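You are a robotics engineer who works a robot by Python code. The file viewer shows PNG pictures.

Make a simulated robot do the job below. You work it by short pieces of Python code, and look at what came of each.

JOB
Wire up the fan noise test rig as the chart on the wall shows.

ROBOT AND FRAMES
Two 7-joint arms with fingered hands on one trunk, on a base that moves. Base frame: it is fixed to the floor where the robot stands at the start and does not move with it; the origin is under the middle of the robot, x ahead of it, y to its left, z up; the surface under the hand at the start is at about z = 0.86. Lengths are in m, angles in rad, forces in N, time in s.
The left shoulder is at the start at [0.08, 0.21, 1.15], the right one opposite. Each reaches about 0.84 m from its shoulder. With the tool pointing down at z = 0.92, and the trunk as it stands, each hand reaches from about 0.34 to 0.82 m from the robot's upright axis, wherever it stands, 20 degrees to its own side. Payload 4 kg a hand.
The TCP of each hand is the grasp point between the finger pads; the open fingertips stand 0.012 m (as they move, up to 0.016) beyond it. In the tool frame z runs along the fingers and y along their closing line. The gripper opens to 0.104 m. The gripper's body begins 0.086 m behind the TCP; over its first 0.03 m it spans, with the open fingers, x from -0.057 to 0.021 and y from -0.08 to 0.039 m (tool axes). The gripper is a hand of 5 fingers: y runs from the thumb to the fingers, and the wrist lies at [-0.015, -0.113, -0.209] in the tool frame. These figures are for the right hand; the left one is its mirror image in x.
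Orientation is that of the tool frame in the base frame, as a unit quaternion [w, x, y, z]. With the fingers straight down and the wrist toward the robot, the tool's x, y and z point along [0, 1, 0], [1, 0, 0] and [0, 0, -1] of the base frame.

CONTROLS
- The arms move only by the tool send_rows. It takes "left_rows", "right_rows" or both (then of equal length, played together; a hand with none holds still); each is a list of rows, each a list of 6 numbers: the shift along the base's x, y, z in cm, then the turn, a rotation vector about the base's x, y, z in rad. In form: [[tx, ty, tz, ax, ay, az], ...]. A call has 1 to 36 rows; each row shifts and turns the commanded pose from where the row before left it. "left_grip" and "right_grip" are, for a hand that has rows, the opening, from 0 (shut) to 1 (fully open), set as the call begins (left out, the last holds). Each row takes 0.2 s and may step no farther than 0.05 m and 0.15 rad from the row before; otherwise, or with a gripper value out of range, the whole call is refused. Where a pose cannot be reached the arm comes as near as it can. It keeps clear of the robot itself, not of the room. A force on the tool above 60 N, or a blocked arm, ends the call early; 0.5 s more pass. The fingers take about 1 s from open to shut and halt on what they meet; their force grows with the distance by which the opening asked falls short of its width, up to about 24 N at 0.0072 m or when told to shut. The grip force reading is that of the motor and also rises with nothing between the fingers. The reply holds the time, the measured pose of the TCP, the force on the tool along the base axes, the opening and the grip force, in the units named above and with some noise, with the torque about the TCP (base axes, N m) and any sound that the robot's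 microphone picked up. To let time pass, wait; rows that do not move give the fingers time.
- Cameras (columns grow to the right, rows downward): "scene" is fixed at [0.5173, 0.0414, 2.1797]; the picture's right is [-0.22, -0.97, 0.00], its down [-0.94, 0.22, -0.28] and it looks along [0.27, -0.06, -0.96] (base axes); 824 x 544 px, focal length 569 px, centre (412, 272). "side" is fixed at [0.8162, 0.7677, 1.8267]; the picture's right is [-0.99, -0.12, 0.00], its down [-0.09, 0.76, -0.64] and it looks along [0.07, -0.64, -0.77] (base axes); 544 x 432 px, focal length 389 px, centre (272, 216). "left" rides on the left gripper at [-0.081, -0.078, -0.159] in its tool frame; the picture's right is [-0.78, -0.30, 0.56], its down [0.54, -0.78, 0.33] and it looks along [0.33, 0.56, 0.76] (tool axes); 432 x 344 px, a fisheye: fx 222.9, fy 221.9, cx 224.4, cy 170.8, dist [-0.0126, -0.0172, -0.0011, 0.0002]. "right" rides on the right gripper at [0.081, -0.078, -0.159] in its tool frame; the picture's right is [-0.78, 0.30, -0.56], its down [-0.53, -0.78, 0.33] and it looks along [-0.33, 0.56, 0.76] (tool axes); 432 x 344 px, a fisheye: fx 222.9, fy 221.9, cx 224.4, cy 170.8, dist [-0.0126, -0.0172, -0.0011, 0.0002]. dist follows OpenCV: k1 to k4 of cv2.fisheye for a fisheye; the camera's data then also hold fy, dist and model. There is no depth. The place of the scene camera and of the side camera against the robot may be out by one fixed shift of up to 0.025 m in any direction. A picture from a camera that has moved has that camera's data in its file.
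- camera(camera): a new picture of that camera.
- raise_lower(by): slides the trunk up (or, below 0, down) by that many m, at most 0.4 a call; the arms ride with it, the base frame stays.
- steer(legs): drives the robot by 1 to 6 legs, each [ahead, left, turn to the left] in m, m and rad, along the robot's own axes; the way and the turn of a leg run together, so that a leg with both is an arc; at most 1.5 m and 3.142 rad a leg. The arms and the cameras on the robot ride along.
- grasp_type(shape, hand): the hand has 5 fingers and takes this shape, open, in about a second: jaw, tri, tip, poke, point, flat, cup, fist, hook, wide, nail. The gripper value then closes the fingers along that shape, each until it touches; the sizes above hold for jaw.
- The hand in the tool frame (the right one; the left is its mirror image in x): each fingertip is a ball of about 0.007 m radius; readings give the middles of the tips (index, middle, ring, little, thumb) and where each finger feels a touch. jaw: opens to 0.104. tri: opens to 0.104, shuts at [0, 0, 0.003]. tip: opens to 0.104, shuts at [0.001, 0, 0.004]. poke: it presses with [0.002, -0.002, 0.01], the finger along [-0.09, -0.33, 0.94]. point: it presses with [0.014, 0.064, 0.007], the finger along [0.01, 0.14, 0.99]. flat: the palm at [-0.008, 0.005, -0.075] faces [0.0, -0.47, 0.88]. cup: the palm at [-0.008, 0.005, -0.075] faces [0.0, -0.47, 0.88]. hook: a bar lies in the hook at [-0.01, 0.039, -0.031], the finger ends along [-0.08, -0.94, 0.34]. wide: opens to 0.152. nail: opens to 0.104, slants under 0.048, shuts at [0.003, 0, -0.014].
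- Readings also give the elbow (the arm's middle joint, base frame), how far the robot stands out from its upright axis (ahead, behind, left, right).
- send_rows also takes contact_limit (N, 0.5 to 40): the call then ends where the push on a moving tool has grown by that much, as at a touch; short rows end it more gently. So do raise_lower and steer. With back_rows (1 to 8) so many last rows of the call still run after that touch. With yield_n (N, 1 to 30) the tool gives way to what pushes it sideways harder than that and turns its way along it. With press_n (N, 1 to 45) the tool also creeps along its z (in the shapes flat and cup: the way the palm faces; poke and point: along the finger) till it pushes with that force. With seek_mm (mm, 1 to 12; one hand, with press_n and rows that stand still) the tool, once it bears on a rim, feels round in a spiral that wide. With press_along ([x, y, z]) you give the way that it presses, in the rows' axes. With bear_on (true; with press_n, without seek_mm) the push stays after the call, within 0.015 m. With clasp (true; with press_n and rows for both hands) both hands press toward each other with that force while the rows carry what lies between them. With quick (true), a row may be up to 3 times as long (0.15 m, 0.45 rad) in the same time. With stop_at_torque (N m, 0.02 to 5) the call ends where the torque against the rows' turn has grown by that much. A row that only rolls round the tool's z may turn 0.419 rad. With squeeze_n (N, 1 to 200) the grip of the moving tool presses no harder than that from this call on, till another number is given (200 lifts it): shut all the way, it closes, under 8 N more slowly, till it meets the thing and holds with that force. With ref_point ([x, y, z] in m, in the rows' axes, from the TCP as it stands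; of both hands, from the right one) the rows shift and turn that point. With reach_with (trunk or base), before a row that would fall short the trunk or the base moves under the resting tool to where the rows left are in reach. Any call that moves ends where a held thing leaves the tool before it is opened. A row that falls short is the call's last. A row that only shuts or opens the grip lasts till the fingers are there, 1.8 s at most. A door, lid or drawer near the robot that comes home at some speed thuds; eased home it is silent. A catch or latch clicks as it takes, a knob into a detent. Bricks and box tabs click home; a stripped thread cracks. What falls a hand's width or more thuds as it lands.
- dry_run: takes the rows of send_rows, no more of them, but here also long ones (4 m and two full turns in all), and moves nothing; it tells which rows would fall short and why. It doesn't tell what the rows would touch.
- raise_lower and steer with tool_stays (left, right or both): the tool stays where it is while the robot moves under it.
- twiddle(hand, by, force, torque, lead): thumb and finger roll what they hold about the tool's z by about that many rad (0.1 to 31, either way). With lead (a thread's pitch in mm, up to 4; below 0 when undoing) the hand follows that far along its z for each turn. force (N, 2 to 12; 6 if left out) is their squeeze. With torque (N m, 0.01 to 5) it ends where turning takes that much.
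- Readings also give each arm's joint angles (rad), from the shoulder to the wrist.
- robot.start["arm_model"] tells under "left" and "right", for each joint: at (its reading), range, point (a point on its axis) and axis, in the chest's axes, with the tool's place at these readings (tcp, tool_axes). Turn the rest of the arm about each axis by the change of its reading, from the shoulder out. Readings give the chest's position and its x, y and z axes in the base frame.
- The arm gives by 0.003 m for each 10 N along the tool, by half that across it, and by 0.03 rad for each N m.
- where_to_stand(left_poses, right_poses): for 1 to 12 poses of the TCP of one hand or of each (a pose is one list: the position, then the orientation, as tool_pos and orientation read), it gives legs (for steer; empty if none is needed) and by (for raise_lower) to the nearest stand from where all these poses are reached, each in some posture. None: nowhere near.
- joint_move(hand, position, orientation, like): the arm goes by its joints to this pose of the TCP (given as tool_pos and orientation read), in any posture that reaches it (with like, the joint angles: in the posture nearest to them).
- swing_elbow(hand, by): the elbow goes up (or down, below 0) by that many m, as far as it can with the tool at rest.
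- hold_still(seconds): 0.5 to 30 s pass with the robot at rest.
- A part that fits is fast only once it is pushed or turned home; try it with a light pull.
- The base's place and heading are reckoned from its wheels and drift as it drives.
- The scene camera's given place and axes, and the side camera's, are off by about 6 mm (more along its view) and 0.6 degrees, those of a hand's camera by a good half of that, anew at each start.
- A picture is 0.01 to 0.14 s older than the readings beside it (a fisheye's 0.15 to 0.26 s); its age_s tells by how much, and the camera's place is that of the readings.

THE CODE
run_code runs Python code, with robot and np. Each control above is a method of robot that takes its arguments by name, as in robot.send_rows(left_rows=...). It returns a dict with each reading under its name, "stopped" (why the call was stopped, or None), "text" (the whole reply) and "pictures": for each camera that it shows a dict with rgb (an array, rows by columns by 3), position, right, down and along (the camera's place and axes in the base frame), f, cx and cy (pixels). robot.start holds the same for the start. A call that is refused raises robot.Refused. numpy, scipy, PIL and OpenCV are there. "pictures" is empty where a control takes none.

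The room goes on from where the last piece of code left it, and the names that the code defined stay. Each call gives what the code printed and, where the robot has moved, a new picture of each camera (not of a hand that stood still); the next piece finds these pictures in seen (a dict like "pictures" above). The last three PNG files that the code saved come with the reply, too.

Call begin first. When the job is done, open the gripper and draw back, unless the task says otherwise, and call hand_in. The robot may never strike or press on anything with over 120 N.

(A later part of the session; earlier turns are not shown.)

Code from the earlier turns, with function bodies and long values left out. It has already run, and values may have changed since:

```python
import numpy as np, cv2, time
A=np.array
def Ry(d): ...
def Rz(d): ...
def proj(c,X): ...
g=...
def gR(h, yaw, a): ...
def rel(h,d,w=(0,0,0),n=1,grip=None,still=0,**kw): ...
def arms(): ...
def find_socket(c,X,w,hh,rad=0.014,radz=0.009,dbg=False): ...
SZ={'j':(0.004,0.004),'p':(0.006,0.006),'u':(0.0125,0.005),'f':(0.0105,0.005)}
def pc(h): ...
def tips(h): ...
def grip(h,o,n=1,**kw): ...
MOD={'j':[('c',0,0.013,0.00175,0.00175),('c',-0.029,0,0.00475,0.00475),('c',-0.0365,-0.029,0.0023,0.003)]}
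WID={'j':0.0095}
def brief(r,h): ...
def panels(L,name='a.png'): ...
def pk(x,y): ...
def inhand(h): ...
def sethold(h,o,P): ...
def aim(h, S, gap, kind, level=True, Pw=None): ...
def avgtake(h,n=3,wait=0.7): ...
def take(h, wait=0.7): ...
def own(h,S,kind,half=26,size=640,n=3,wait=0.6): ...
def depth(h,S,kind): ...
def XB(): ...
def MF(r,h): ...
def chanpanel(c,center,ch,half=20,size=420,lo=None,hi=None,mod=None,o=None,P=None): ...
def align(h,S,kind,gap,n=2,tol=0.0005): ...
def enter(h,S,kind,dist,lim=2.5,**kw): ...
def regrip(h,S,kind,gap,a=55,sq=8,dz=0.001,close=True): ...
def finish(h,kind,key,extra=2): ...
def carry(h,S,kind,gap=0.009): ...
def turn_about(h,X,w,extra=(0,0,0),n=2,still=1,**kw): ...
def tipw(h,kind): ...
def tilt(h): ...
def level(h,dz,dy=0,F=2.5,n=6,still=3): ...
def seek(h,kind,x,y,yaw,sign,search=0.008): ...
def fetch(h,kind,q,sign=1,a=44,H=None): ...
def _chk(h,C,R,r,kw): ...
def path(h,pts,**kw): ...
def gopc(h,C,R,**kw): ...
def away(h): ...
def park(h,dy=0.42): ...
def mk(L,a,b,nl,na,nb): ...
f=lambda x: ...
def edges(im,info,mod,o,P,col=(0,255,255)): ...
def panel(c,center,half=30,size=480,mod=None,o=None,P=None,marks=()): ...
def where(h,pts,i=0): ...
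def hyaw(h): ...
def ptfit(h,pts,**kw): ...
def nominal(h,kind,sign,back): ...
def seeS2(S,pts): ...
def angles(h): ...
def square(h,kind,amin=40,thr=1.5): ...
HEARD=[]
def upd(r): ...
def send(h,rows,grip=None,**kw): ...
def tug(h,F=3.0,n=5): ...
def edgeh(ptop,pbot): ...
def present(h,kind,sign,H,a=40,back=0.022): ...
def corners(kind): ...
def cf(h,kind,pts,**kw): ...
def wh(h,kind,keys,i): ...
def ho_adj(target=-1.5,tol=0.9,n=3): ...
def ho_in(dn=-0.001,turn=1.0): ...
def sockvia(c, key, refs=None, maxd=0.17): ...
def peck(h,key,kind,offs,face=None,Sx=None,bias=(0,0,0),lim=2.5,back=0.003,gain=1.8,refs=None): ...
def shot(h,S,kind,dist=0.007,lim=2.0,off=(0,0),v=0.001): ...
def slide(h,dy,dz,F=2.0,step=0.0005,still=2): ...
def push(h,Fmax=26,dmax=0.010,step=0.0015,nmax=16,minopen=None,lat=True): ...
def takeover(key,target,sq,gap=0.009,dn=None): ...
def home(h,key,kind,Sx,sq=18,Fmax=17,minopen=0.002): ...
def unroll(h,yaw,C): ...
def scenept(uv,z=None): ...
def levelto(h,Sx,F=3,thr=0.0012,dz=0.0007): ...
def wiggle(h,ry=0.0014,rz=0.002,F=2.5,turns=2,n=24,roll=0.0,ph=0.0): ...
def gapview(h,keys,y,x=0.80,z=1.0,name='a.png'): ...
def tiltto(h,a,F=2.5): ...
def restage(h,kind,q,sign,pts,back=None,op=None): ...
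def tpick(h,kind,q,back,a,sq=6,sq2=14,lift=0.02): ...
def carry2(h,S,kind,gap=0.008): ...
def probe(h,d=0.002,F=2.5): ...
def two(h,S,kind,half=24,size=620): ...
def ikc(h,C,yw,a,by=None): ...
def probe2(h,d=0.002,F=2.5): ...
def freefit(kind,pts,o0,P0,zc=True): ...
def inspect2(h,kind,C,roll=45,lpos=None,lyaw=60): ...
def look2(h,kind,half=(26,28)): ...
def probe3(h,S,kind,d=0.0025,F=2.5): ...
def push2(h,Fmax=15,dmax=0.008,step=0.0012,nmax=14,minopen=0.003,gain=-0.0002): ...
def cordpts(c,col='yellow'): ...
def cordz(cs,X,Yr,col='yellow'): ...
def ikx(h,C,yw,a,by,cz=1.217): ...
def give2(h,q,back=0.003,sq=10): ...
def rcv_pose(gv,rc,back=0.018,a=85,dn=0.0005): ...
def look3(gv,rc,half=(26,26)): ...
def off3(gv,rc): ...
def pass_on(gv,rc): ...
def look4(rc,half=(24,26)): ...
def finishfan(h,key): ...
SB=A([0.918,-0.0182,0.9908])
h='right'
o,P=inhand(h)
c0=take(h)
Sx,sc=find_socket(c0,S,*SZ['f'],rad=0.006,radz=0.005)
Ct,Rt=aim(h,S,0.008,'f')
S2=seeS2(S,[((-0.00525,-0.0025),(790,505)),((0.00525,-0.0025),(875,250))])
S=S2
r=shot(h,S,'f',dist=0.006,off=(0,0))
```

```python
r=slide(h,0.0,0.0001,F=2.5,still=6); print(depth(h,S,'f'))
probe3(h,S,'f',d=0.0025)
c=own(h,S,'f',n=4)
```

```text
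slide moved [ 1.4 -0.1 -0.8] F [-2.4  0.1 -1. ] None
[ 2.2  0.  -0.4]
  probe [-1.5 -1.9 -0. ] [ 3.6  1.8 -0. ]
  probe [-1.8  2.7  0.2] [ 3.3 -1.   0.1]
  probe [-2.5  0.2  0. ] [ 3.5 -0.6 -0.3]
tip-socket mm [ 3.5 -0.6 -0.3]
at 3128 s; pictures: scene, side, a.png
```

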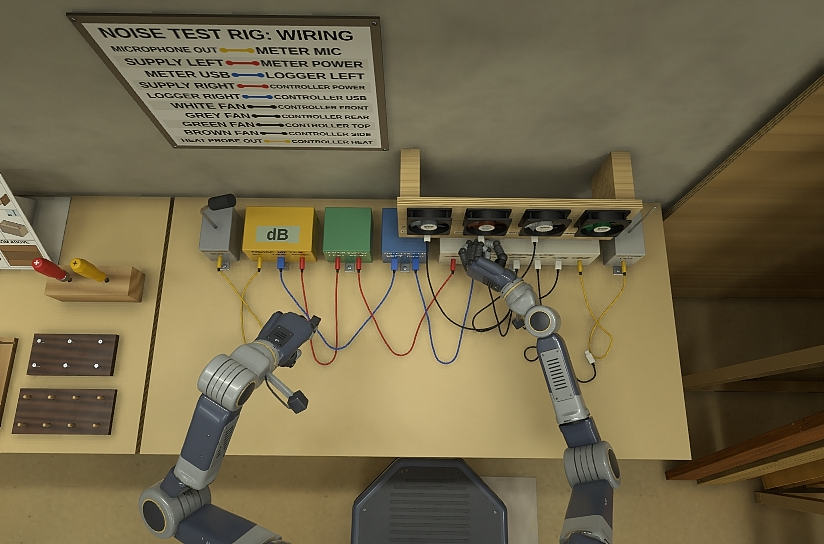

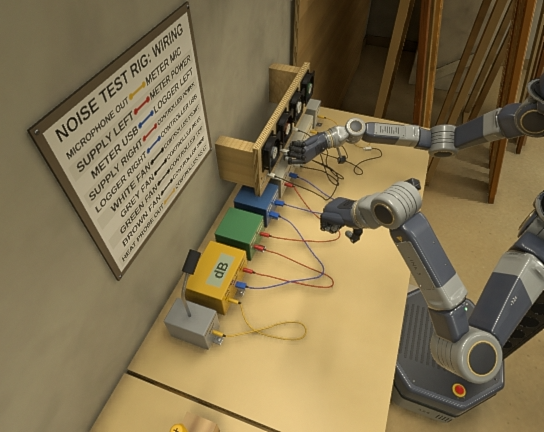

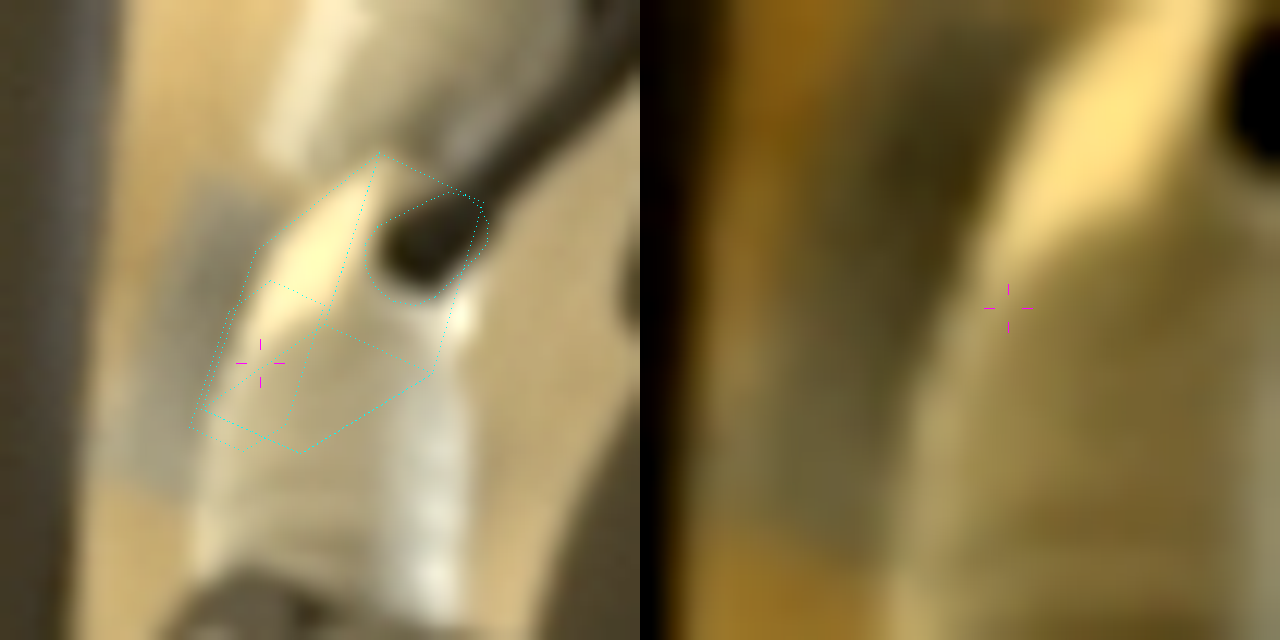

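```python
grip(h,0,3,squeeze_n=17)
ok=push2(h,Fmax=14,dmax=0.009); print(ok,HEARD[-2:],depth(h,S,'f'))
c=own(h,S,'f')
```

```text
push mm:N 0.5:5(-0.2,0.1) 1.3:7(-0.7,-0.1) 2.4:7(-1.2,0.1) 3.1:8(-0.5,-0.2) 4.3:10(-1.0,0.1) 4.7:11(-1.4,0.2) 4.8:13(-2.1,0.2) 11.1:6(-3.3,0.1) | lat [-3.2 -1.9] open 0.0001 KNUCKLE
False [(2883.6, 'heard: snap'), (3010.3, 'heard: snap')] [15.3 -5.1 -3.7]
tip-socket mm [15.3 -5.1 -3.7]
at 3138 s; pictures: scene, right, side, a.png
```

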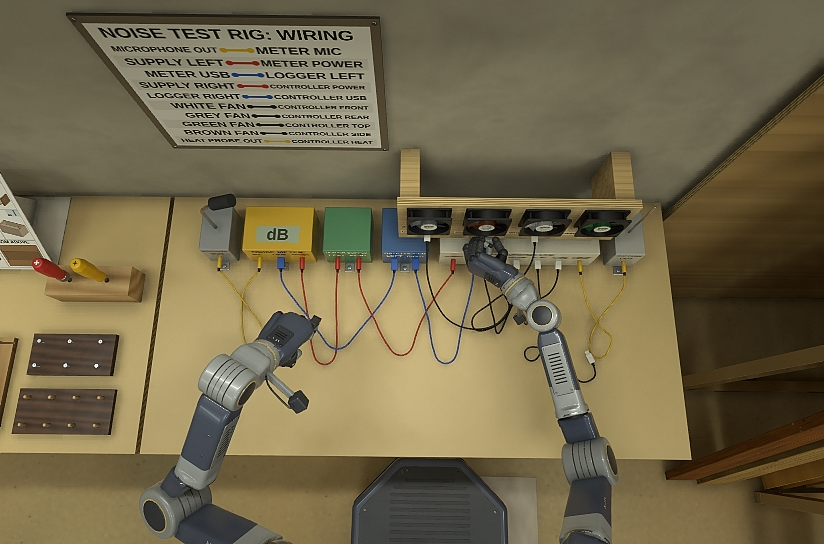

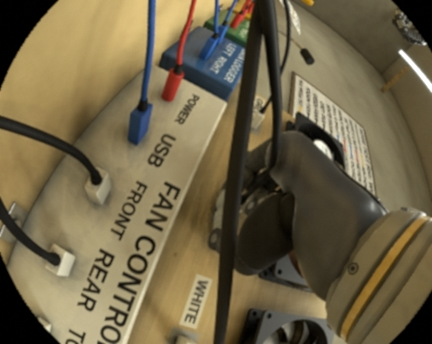

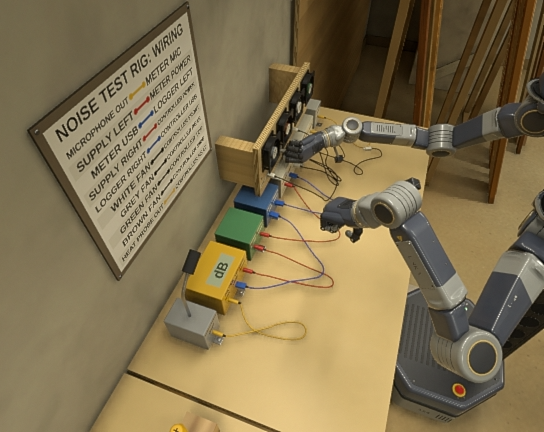

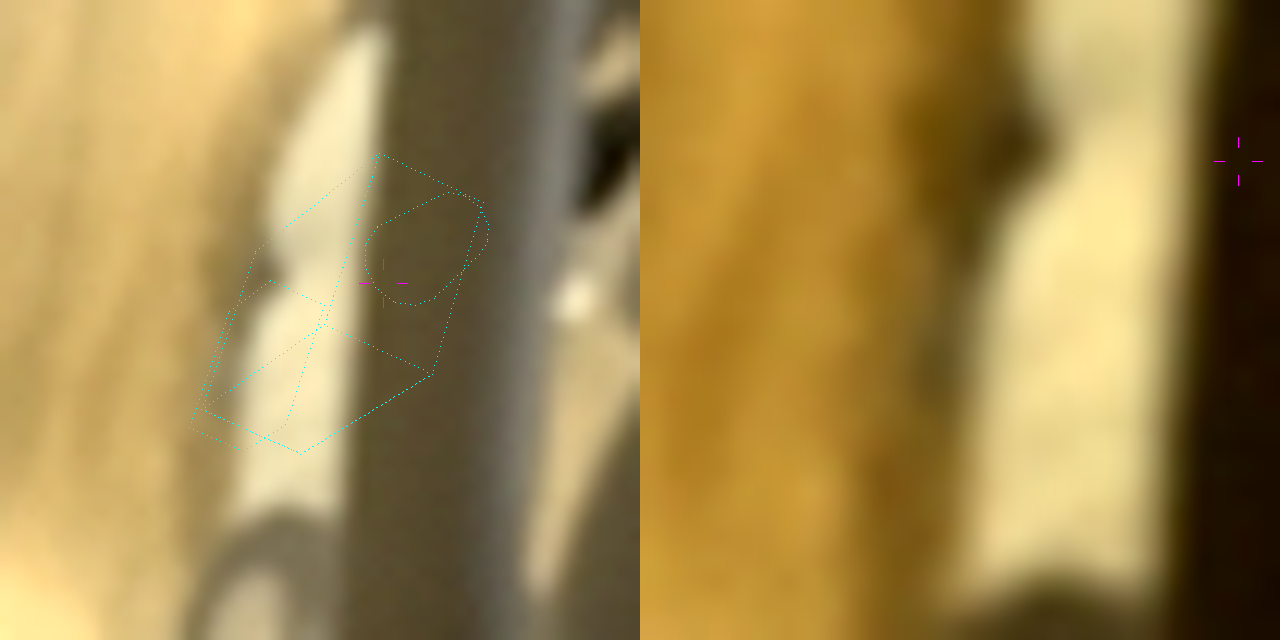

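```python
brief(g.st,h); print(g.st['text'][-600:])
r=rel(h,[-0.004,0,-0.003],n=3,still=2); brief(r,h)
r=grip(h,(WID['f']+0.013)/0.104,5); brief(r,h)
r=rel(h,[-0.02,0.003,0.0],n=8,still=2,contact_limit=3); brief(r,h)
c=avgtake(h); panels([panel(c,S-[0.01,0,0],26,640,MOD['f'],S,np.eye(3),[S])])
```

```text
tipz 0.9842 0.9867 open 0.0001 gf 17.2 F [-5.4 -5.7  0.2] touch i[  1.9   3.9 -13.9] m[ -3.9   7.3 -33. ] t[  1.1  -3.  -10.9]
 -0.0146], [-0.0081, -0.0026, -0.0605], [-0.025, -0.0039, -0.0668], [-0.0377, -0.0056, -0.0711], [0.0025, -0.0091, -0.0163]]
right_touch: [[0.0019, 0.0039, -0.0139], [-0.0039, 0.0073, -0.033], -, -, [0.0011, -0.003, -0.0109]]
right_joint angles: [0.344, 0.82, -0.756, 0.944, 1.721, -0.469, -2.655]
right_elbow: [0.3571, -0.3256, 1.0042]
trunk travel left (down, up): [-0.595, 0.245]
robot x, y, heading: [0.1736, 0.0315, -0.262]
stands out: [0.749, 0.272, 0.552, 0.354]
chest position: [0.1686, 0.043, 1.2204]
chest axes: [[0.964, -0.266, 0.0062], [0.266, 0.9639, -0.0086], [-0.0037, 0.0099, 0.9999]]
  tipz 0.9846 0.9871 open 0.0001 gf 17.2 F [ 1.5 -3.7 -0.4] touch m[ -4.1   7.9 -31.8]
  tipz 0.9869 0.9866 open 0.0267 gf 0.2 F [0.5 0.3 0.3] touch -
  tipz 0.9881 0.9876 open 0.0267 gf 0.0 F [-0.1  0.5 -0.5] touch -
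at 3145 s; pictures: scene, right, side, a.png
```

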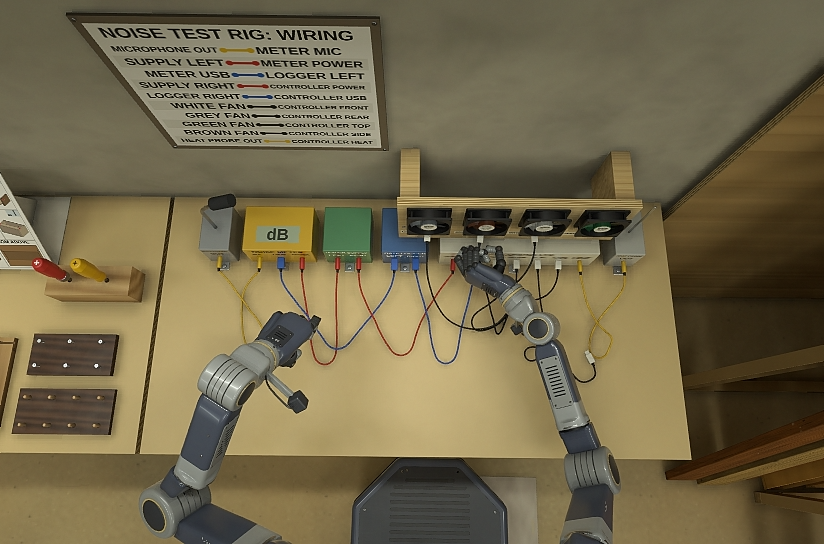

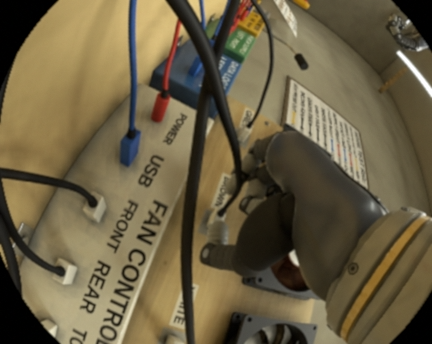

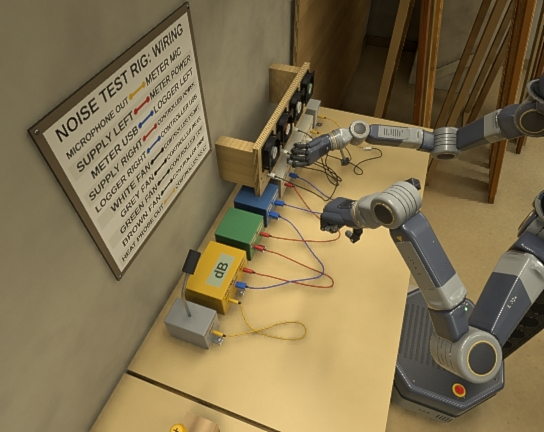

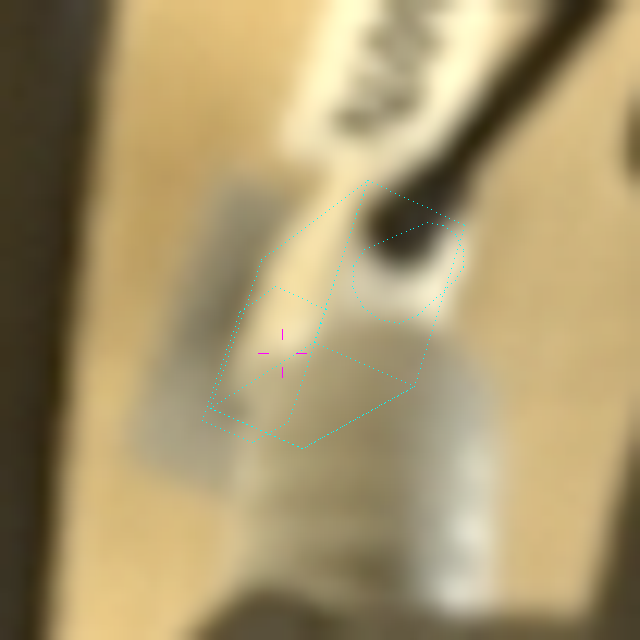

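```python
ca=c
r=rel(h,[-0.02,0.0,0.012],n=6,still=1,contact_limit=3); brief(r,h)
gopc('left',(0.78,0.17,1.08),gR('left',60,0)); 
cb=avgtake('left'); ca=avgtake(h)
panels([panel(ca,S-[0.01,0,0],22,620,MOD['f'],S,np.eye(3),[S]),panel(cb,S-[0.01,0,0],22,620,MOD['f'],S,np.eye(3),[S])]); arms()
```

```text
  tipz 1.0002 0.9997 open 0.0267 gf 0.0 F [-0.9  0.9  0.2] touch -
left tcp [0.78  0.172 1.068] elbow [0.501 0.422 1.152] q [0.466, 1.375, -1.087, 1.29, 1.101, -1.337, 0.178]
right tcp [ 0.873 -0.015  0.999] elbow [ 0.402 -0.246  0.985] q [0.482, 0.723, -0.876, 1.21, 1.471, -0.44, -2.368]
chest [0.1563 0.0786 1.2215] base [0.1643 0.068  0.0654]
at 3150 s; pictures: scene, right, left, side, a.png
```

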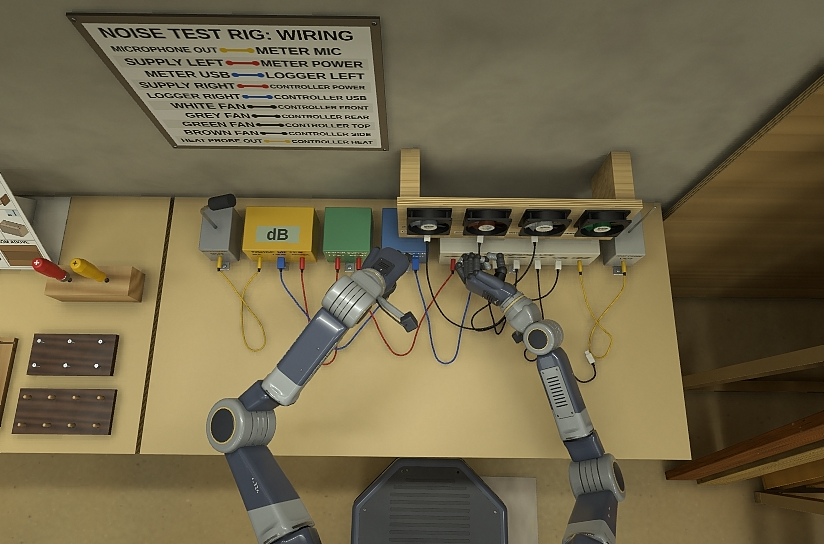

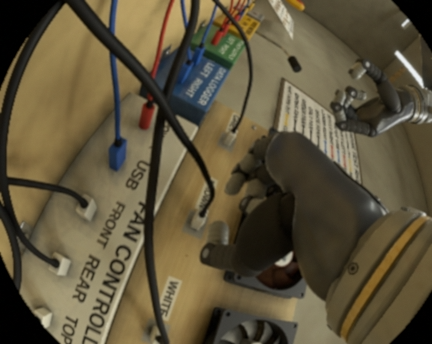

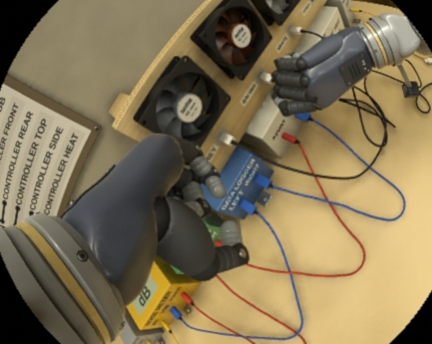

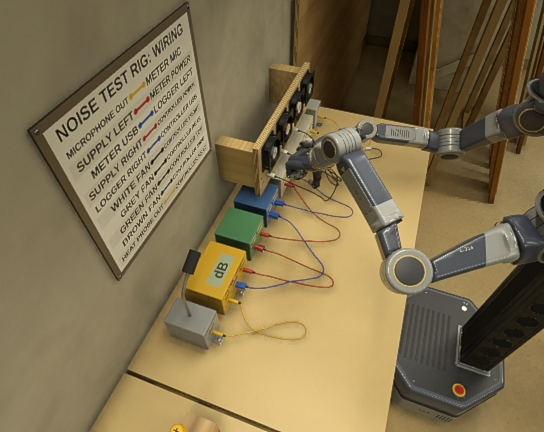

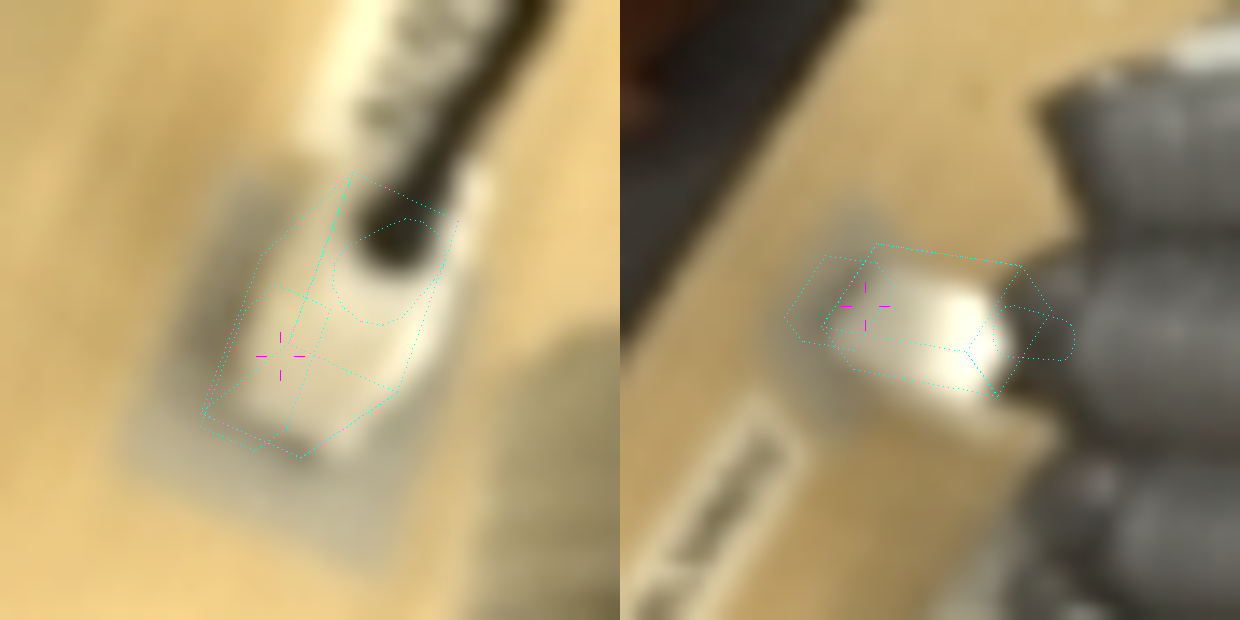

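```python
from scipy.optimize import least_squares
def insock(S,pts,kind='f'):
    D=corners(kind)
    def mk(x):
        P=Rz(x[2])@Ry(-x[1]); return S+[0.002,0,0]+A([0,x[3],x[4]])*1e-3-(x[0]*1e-3+0.002)*P[:,0],P
    def f(x):
        o,P=mk(x); return np.concatenate([proj(pk(*xy)[0],o+P@A(D[k]))-pk(*xy)[1] for k,xy in pts]+[A([x[1]/10,x[2]/10,x[3]/1.2,x[4]/1.2])])
    s=least_squares(f,A([2.,0,0,0,0])); print('gap mm, pitch, yaw, dy, dz',s.x.round(1),'res',s.fun.round(1)); return mk(s.x)
o,P=insock(S,[('blob',(395,235)),('f-b',(243,408)),('f-t',(345,455)),('f+b',(292,232))])
panels([panel(ca,S-[0.01,0,0],22,620,MOD['f'],o,P,[S]),panel(cb,S-[0.01,0,0],22,620,MOD['f'],o,P,[S])])
```

```text
gap mm, pitch, yaw, dy, dz [ 7.6  4.6 -0.8 -0.6  1.2] res [ 0.4  0.3 -0.7 -0.6 -0.5 -0.8  0.2  0.4  0.5 -0.1 -0.5  1. ]
at 3150 s; pictures: a.png
```

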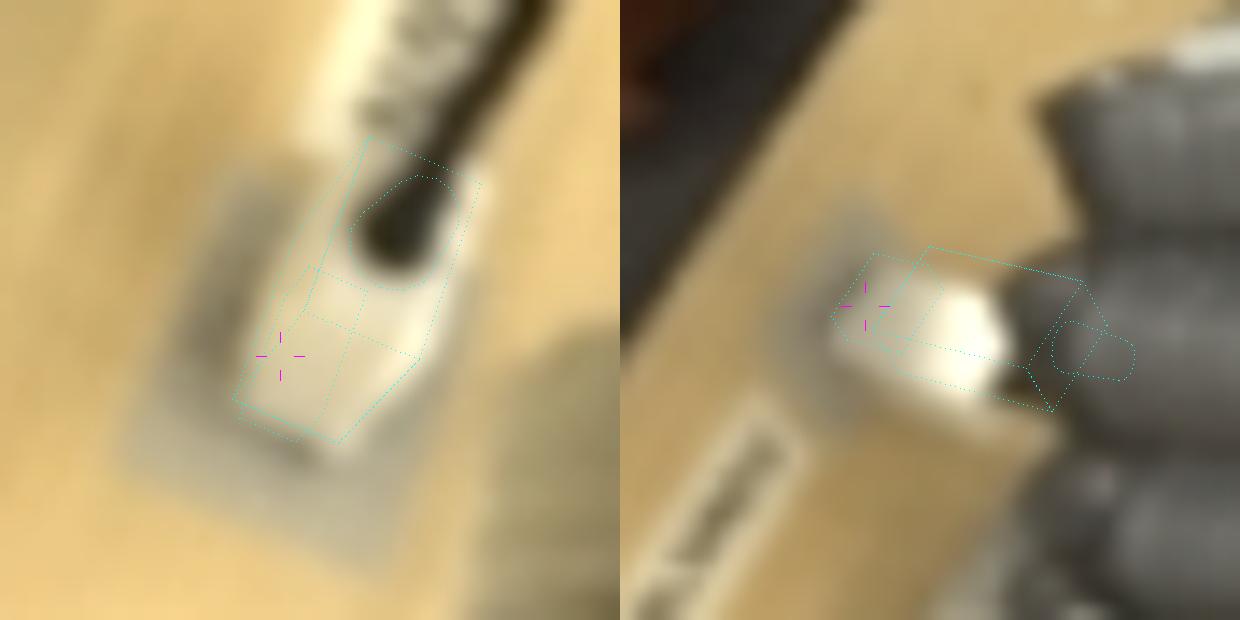

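```python
gopc('left',(0.66,0.32,1.12),gR('left',60,0))
o=S+A([-0.0035,0.0003,0.0]); P=Rz(-2)@Ry(-2)
RR=gR(h,0,84); C=o+P@A([-0.0175,0.0012,0.0012])
r=path(h,[(C+[-0.016,0,0.002],RR)],step=0.006,astep=0.04)
r=rel(h,C-pc(h),n=10,still=2,contact_limit=2.0); print(r['stopped'],(P.T@(pc(h)-o)*1e3).round(1)); brief(r,h)
sethold(h,o,P); c=own(h,S,'f',n=4); wh(h,'f',['blob','r+b','f+b','f-b'],0)
```

```text
low elbow [ 0.4116 -0.23    0.9888]
None [-17.1   2.6  -0.5]
  tipz 0.9898 0.9900 open 0.0267 gf 0.0 F [0.  0.6 0.2] touch -
tip-socket mm [4.4 0.1 0.3]
0 {'blob': (425, 263), 'r+b': (389, 158), 'f+b': (249, 259), 'f-b': (193, 418)}
at 3156 s; pictures: scene, right, left, side, a.png
```

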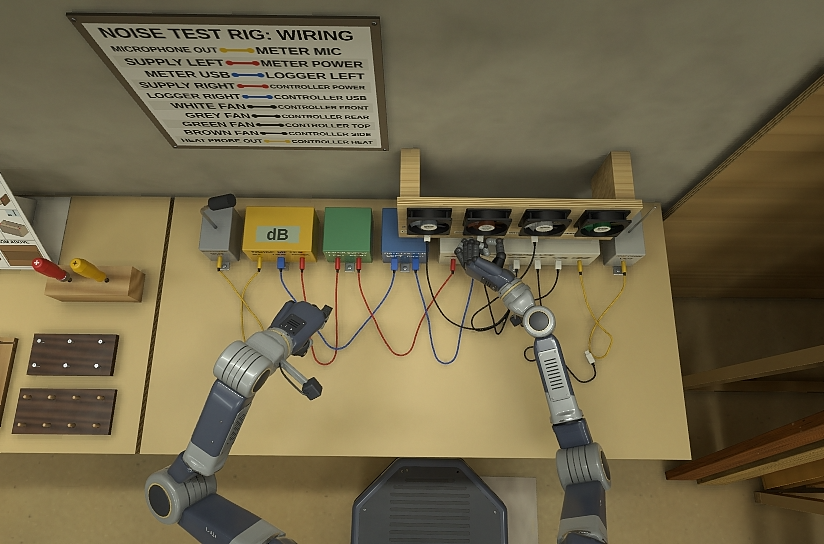

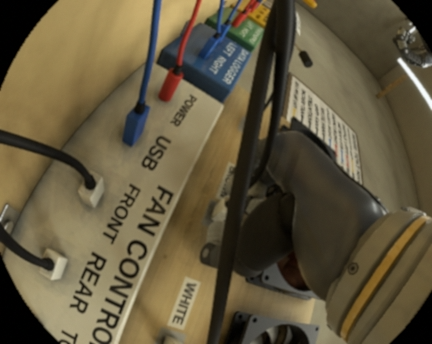

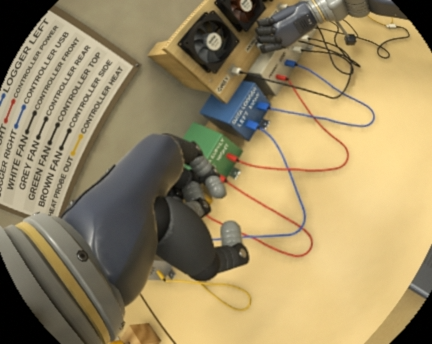

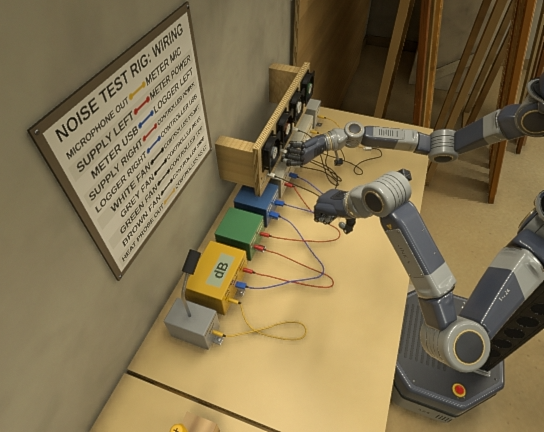

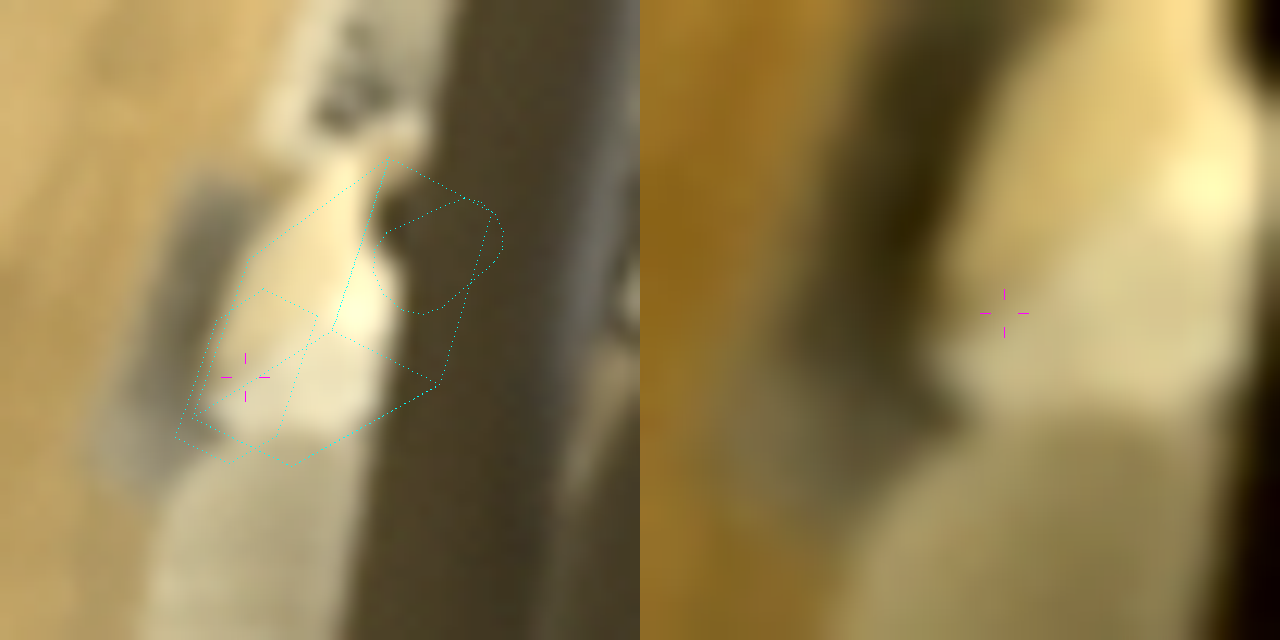

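```python
r=rel(h,[0,0.0005,0.0015],n=2,still=2); print((P.T@(pc(h)-o)*1e3).round(1)); brief(r,h)
r=grip(h,0,6,squeeze_n=9); brief(r,h); print((P.T@(pc(h)-o)*1e3).round(1))
r=rel(h,[0,0,0],still=3); print(MF(r,h).round(1))
sethold(h,o,P); c=own(h,S,'f',n=4)
```

```text
[-16.7   2.8   1.8]
  tipz 0.9921 0.9923 open 0.0267 gf 0.1 F [-0.3 -0.2  0.3] touch -
  tipz 0.9915 0.9918 open 0.0081 gf 9.2 F [-0.5  0.2 -0.6] touch i[  2.7   6.2 -11.2] t[  1.4  -9.6 -11.2]
[-17.    2.7   2.3]
[-1.1 -0.6 -0.1]
tip-socket mm [4.5 0.  0.3]
at 3161 s; pictures: scene, right, side, a.png
```

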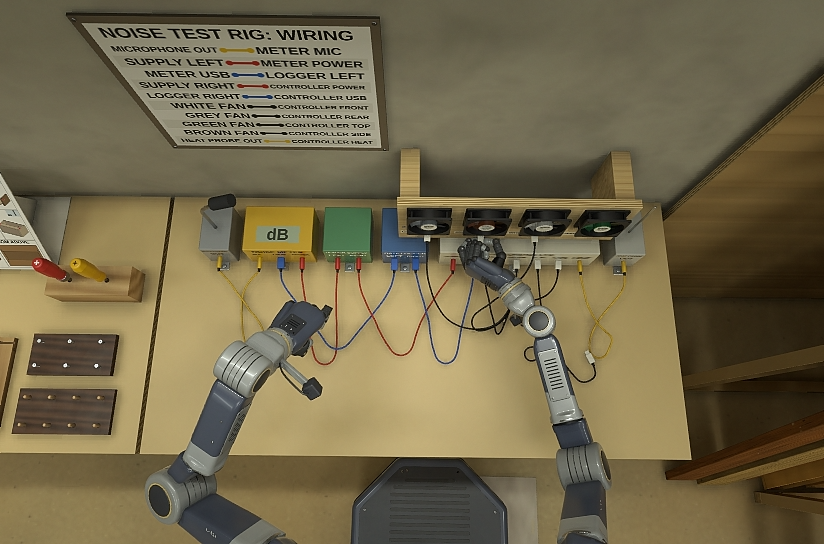

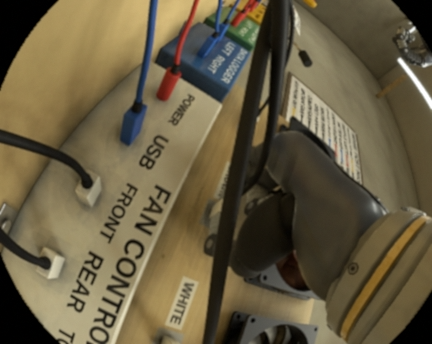

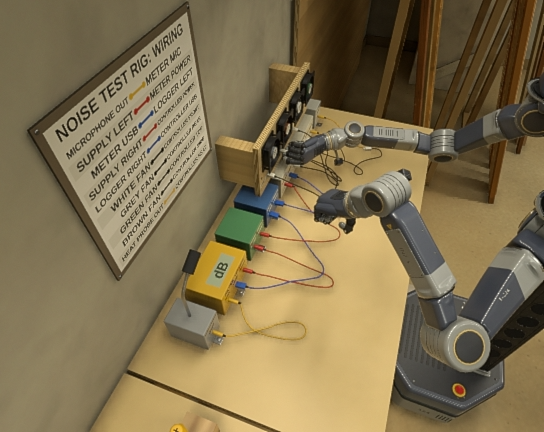

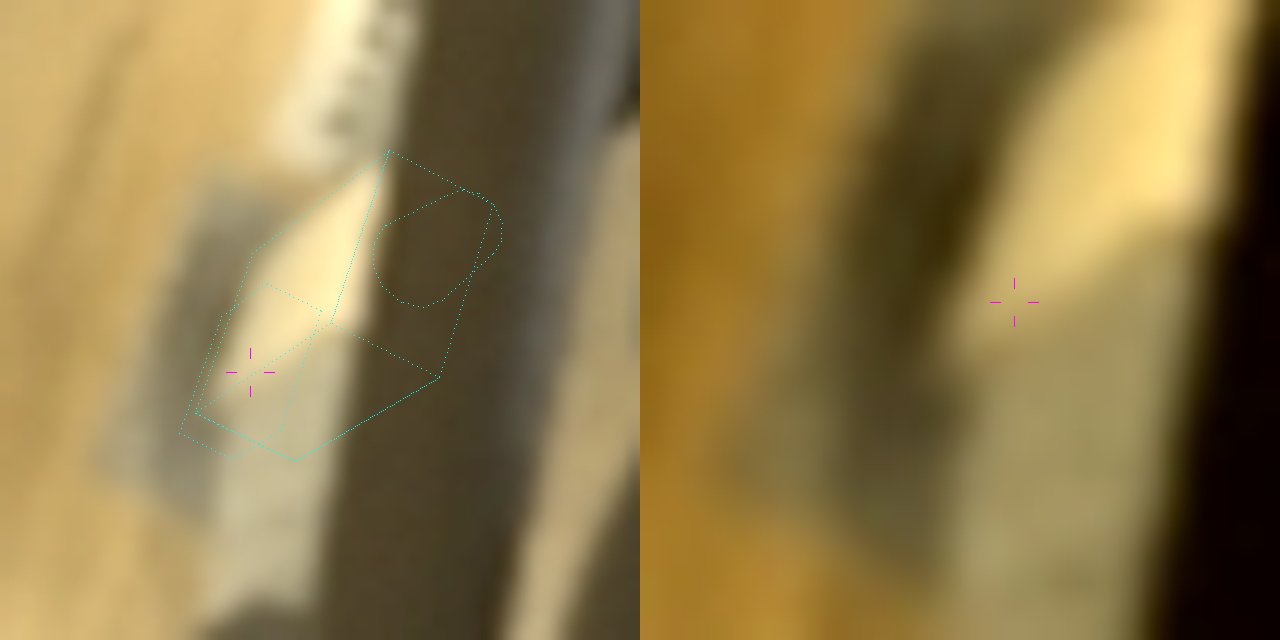

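```python
r=grip(h,0,3,squeeze_n=14); brief(r,h)
r=slide(h,-0.0003,0,F=3,still=4); print(depth(h,S,'f'))
probe3(h,S,'f',d=0.002,F=3); brief(g.st,h)
```

```text
tipz 0.9864 0.9906 open 0.0017 gf 13.8 F [-2.  -5.   0.3] touch i[  1.7  -0.3 -13.8] t[ -1.4  -3.1 -10.4]
slide moved [-1.   0.  -2.8] F [-3.3 -5.3 -0.7] None
[ 4.2 -4.4 -4.7]
  probe [-3.3 -7.2 -2. ] [ 4.1 -4.4 -4.6]
  probe [-2.2 -4.  -1.6] [ 4.  -4.6 -4.7]
  probe [-2.4 -4.6 -1.6] [ 4.1 -4.6 -4.6]
  tipz 0.9858 0.9896 open 0.0001 gf 14.1 F [-3.2 -5.5 -1.9] touch i[  0.1   0.8 -10.1] t[ -1.5  -4.2 -10.4]
at 3168 s; pictures: scene, right, side
```

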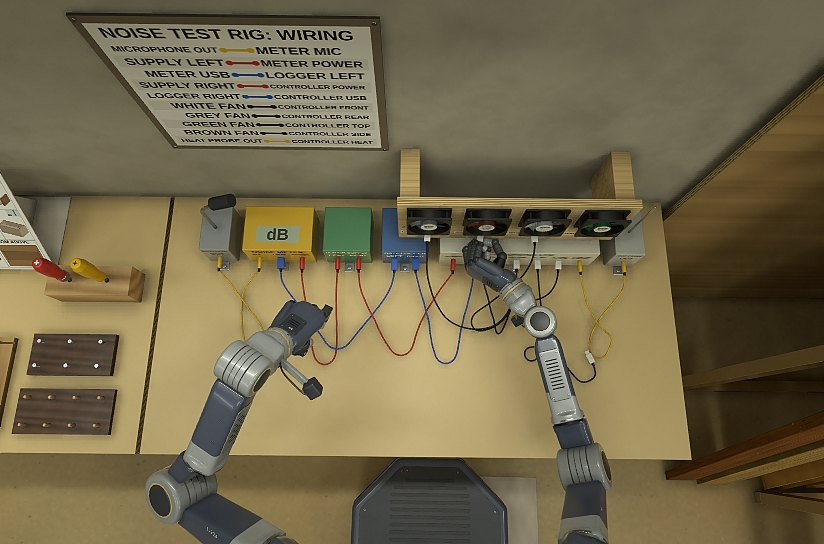

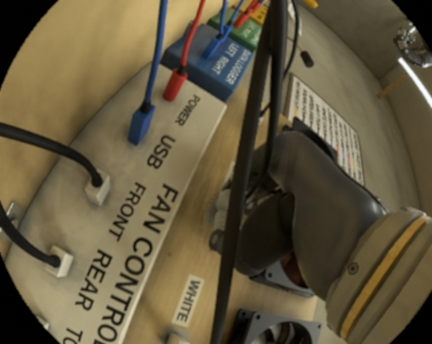

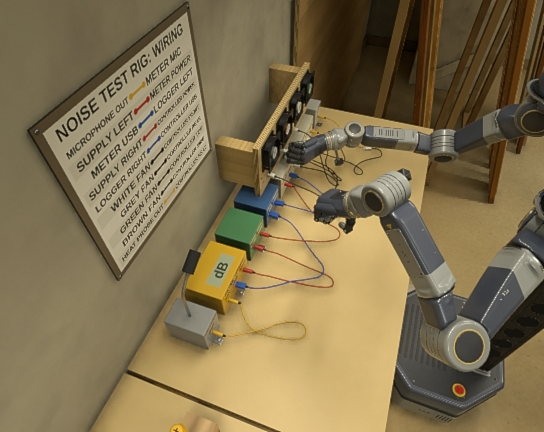

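```python
r=grip(h,(WID['f']+0.013)/0.104,5); brief(r,h)
r=rel(h,[-0.018,0.0,0.002],n=8,still=2,contact_limit=3); brief(r,h)
r=rel(h,[-0.02,0.0,0.01],n=6,still=2,contact_limit=3); brief(r,h)
ca=avgtake(h); panels([panel(ca,S-[0.01,0,0],22,620,MOD['f'],S-[0.0035,0,0],np.eye(3),[S])]); print(pc(h)-S)
```

```text
tipz 0.9870 0.9879 open 0.0264 gf 0.0 F [-1.6 -0.  -0.2] touch -
  tipz 0.9948 0.9957 open 0.0260 gf 0.1 F [ 0.4 -0.3  0.9] touch -
  tipz 1.0032 1.0043 open 0.0260 gf 0.0 F [-0.2  0.3  0.4] touch -
[-0.0577  0.005   0.0124]
at 3175 s; pictures: scene, right, side, a.png
```

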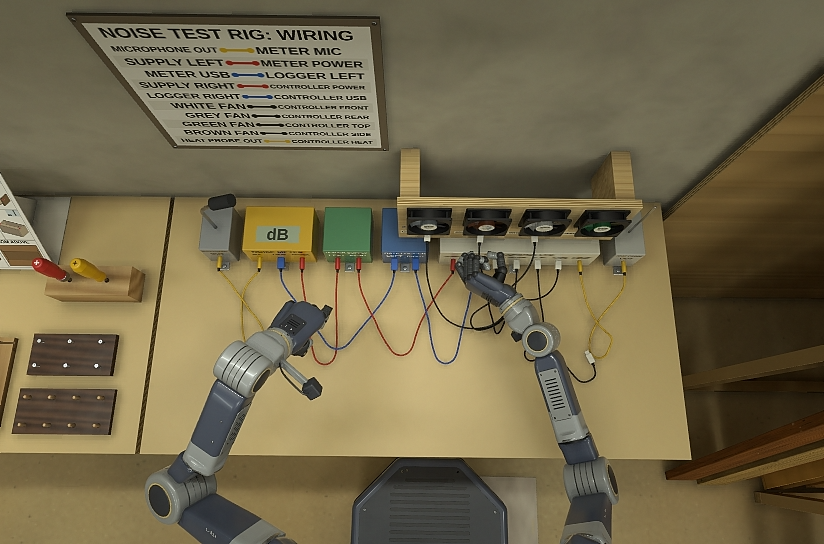

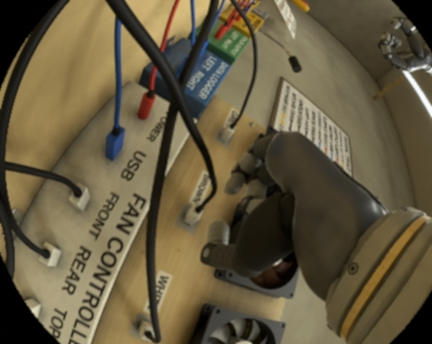

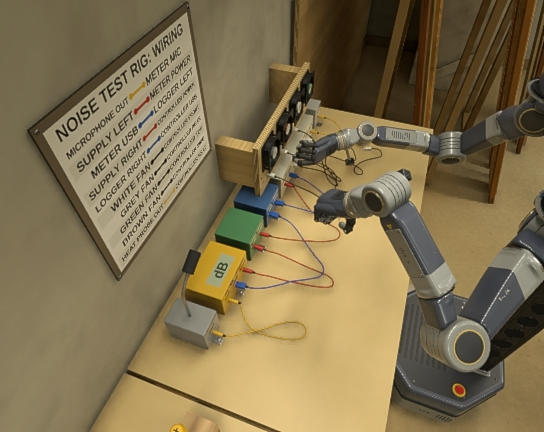

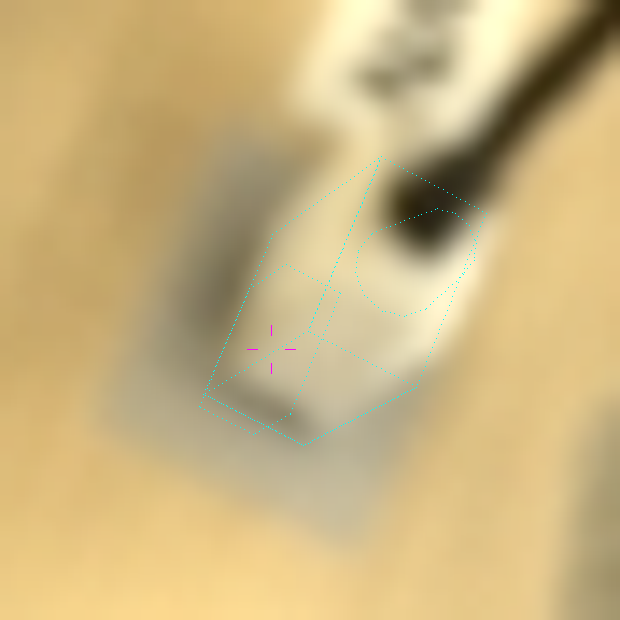

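```python
RR=gR(h,0,80); C=S+A([-0.0375,0.003,0.001])
r=path(h,[(C+[-0.008,0,0.002],RR)],step=0.006,astep=0.04)
r=rel(h,C-pc(h),n=6,still=2,contact_limit=2.0); print(r['stopped'],((pc(h)-S)*1e3).round(1)); brief(r,h)
r=grip(h,0.012/0.104,4,squeeze_n=6); brief(r,h)
ca=avgtake(h); panels([panel(ca,S-[0.022,0,0],26,620,MOD['f'],S-[0.0045,0,0],np.eye(3),[S])]); print(((pc(h)-S)*1e3).round(1), ((tips(h)-S)*1e3).round(1))
```

```text
low elbow [ 0.4098 -0.237   0.9895]
None [-38.2   0.9  -0.7]
  tipz 0.9902 0.9914 open 0.0260 gf 0.1 F [-0.7  0.8 -0.1] touch -
  tipz 0.9877 0.9890 open 0.0122 gf 0.0 F [-0.4 -0.  -0.1] touch -
[-38.2   0.8  -0.9] [[-38.6  13.5  -3. ]
 [-38.8 -13.   -1.8]]
at 3180 s; pictures: scene, right, side, a.png
```

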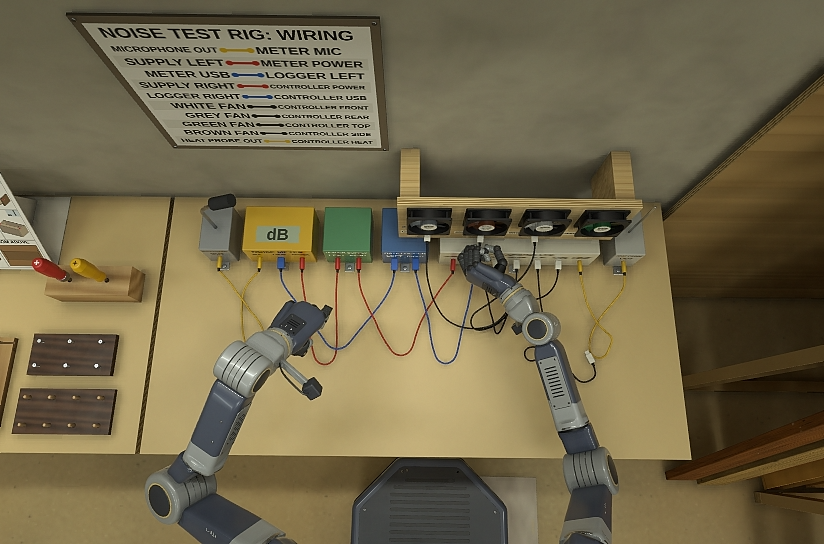

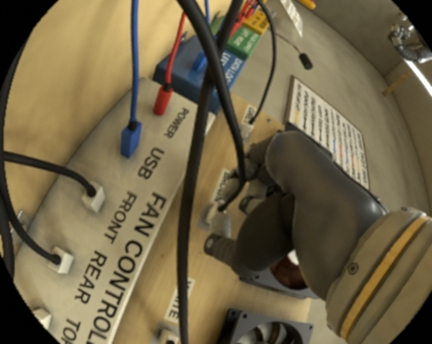

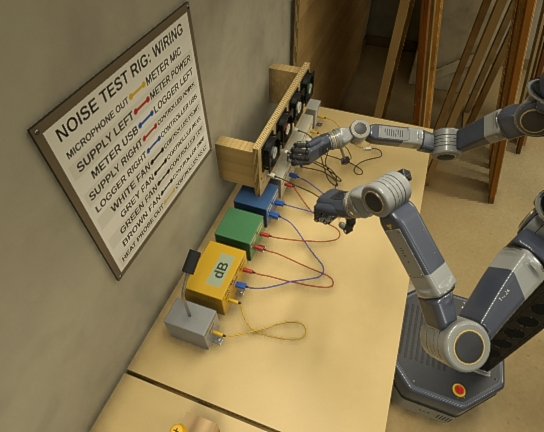

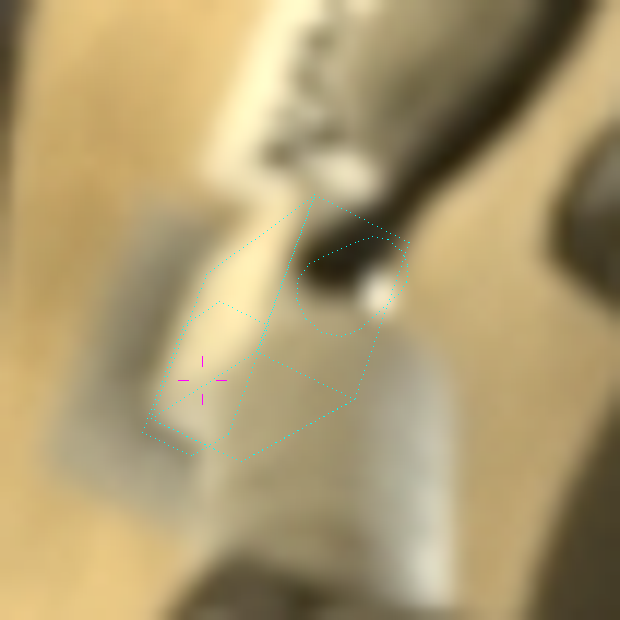

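```python
r=rel(h,[0,0.0008,0.0022],n=2,still=2)
r=grip(h,0.0035/0.104,4,squeeze_n=6); brief(r,h)
ca=avgtake(h); panels([panel(ca,S-[0.022,0,0],26,620,MOD['f'],S-[0.0045,0,0],np.eye(3),[S])]); print(((pc(h)-S)*1e3).round(1), ((tips(h)-S)*1e3).round(1))
```

```text
tipz 0.9921 0.9930 open 0.0054 gf 0.0 F [ 0.3 -0.6  0.3] touch -
[-37.2   2.2   2.4] [[-36.4  11.2   1.3]
 [-38.4  -7.3   2.2]]
at 3184 s; pictures: scene, right, side, a.png
```

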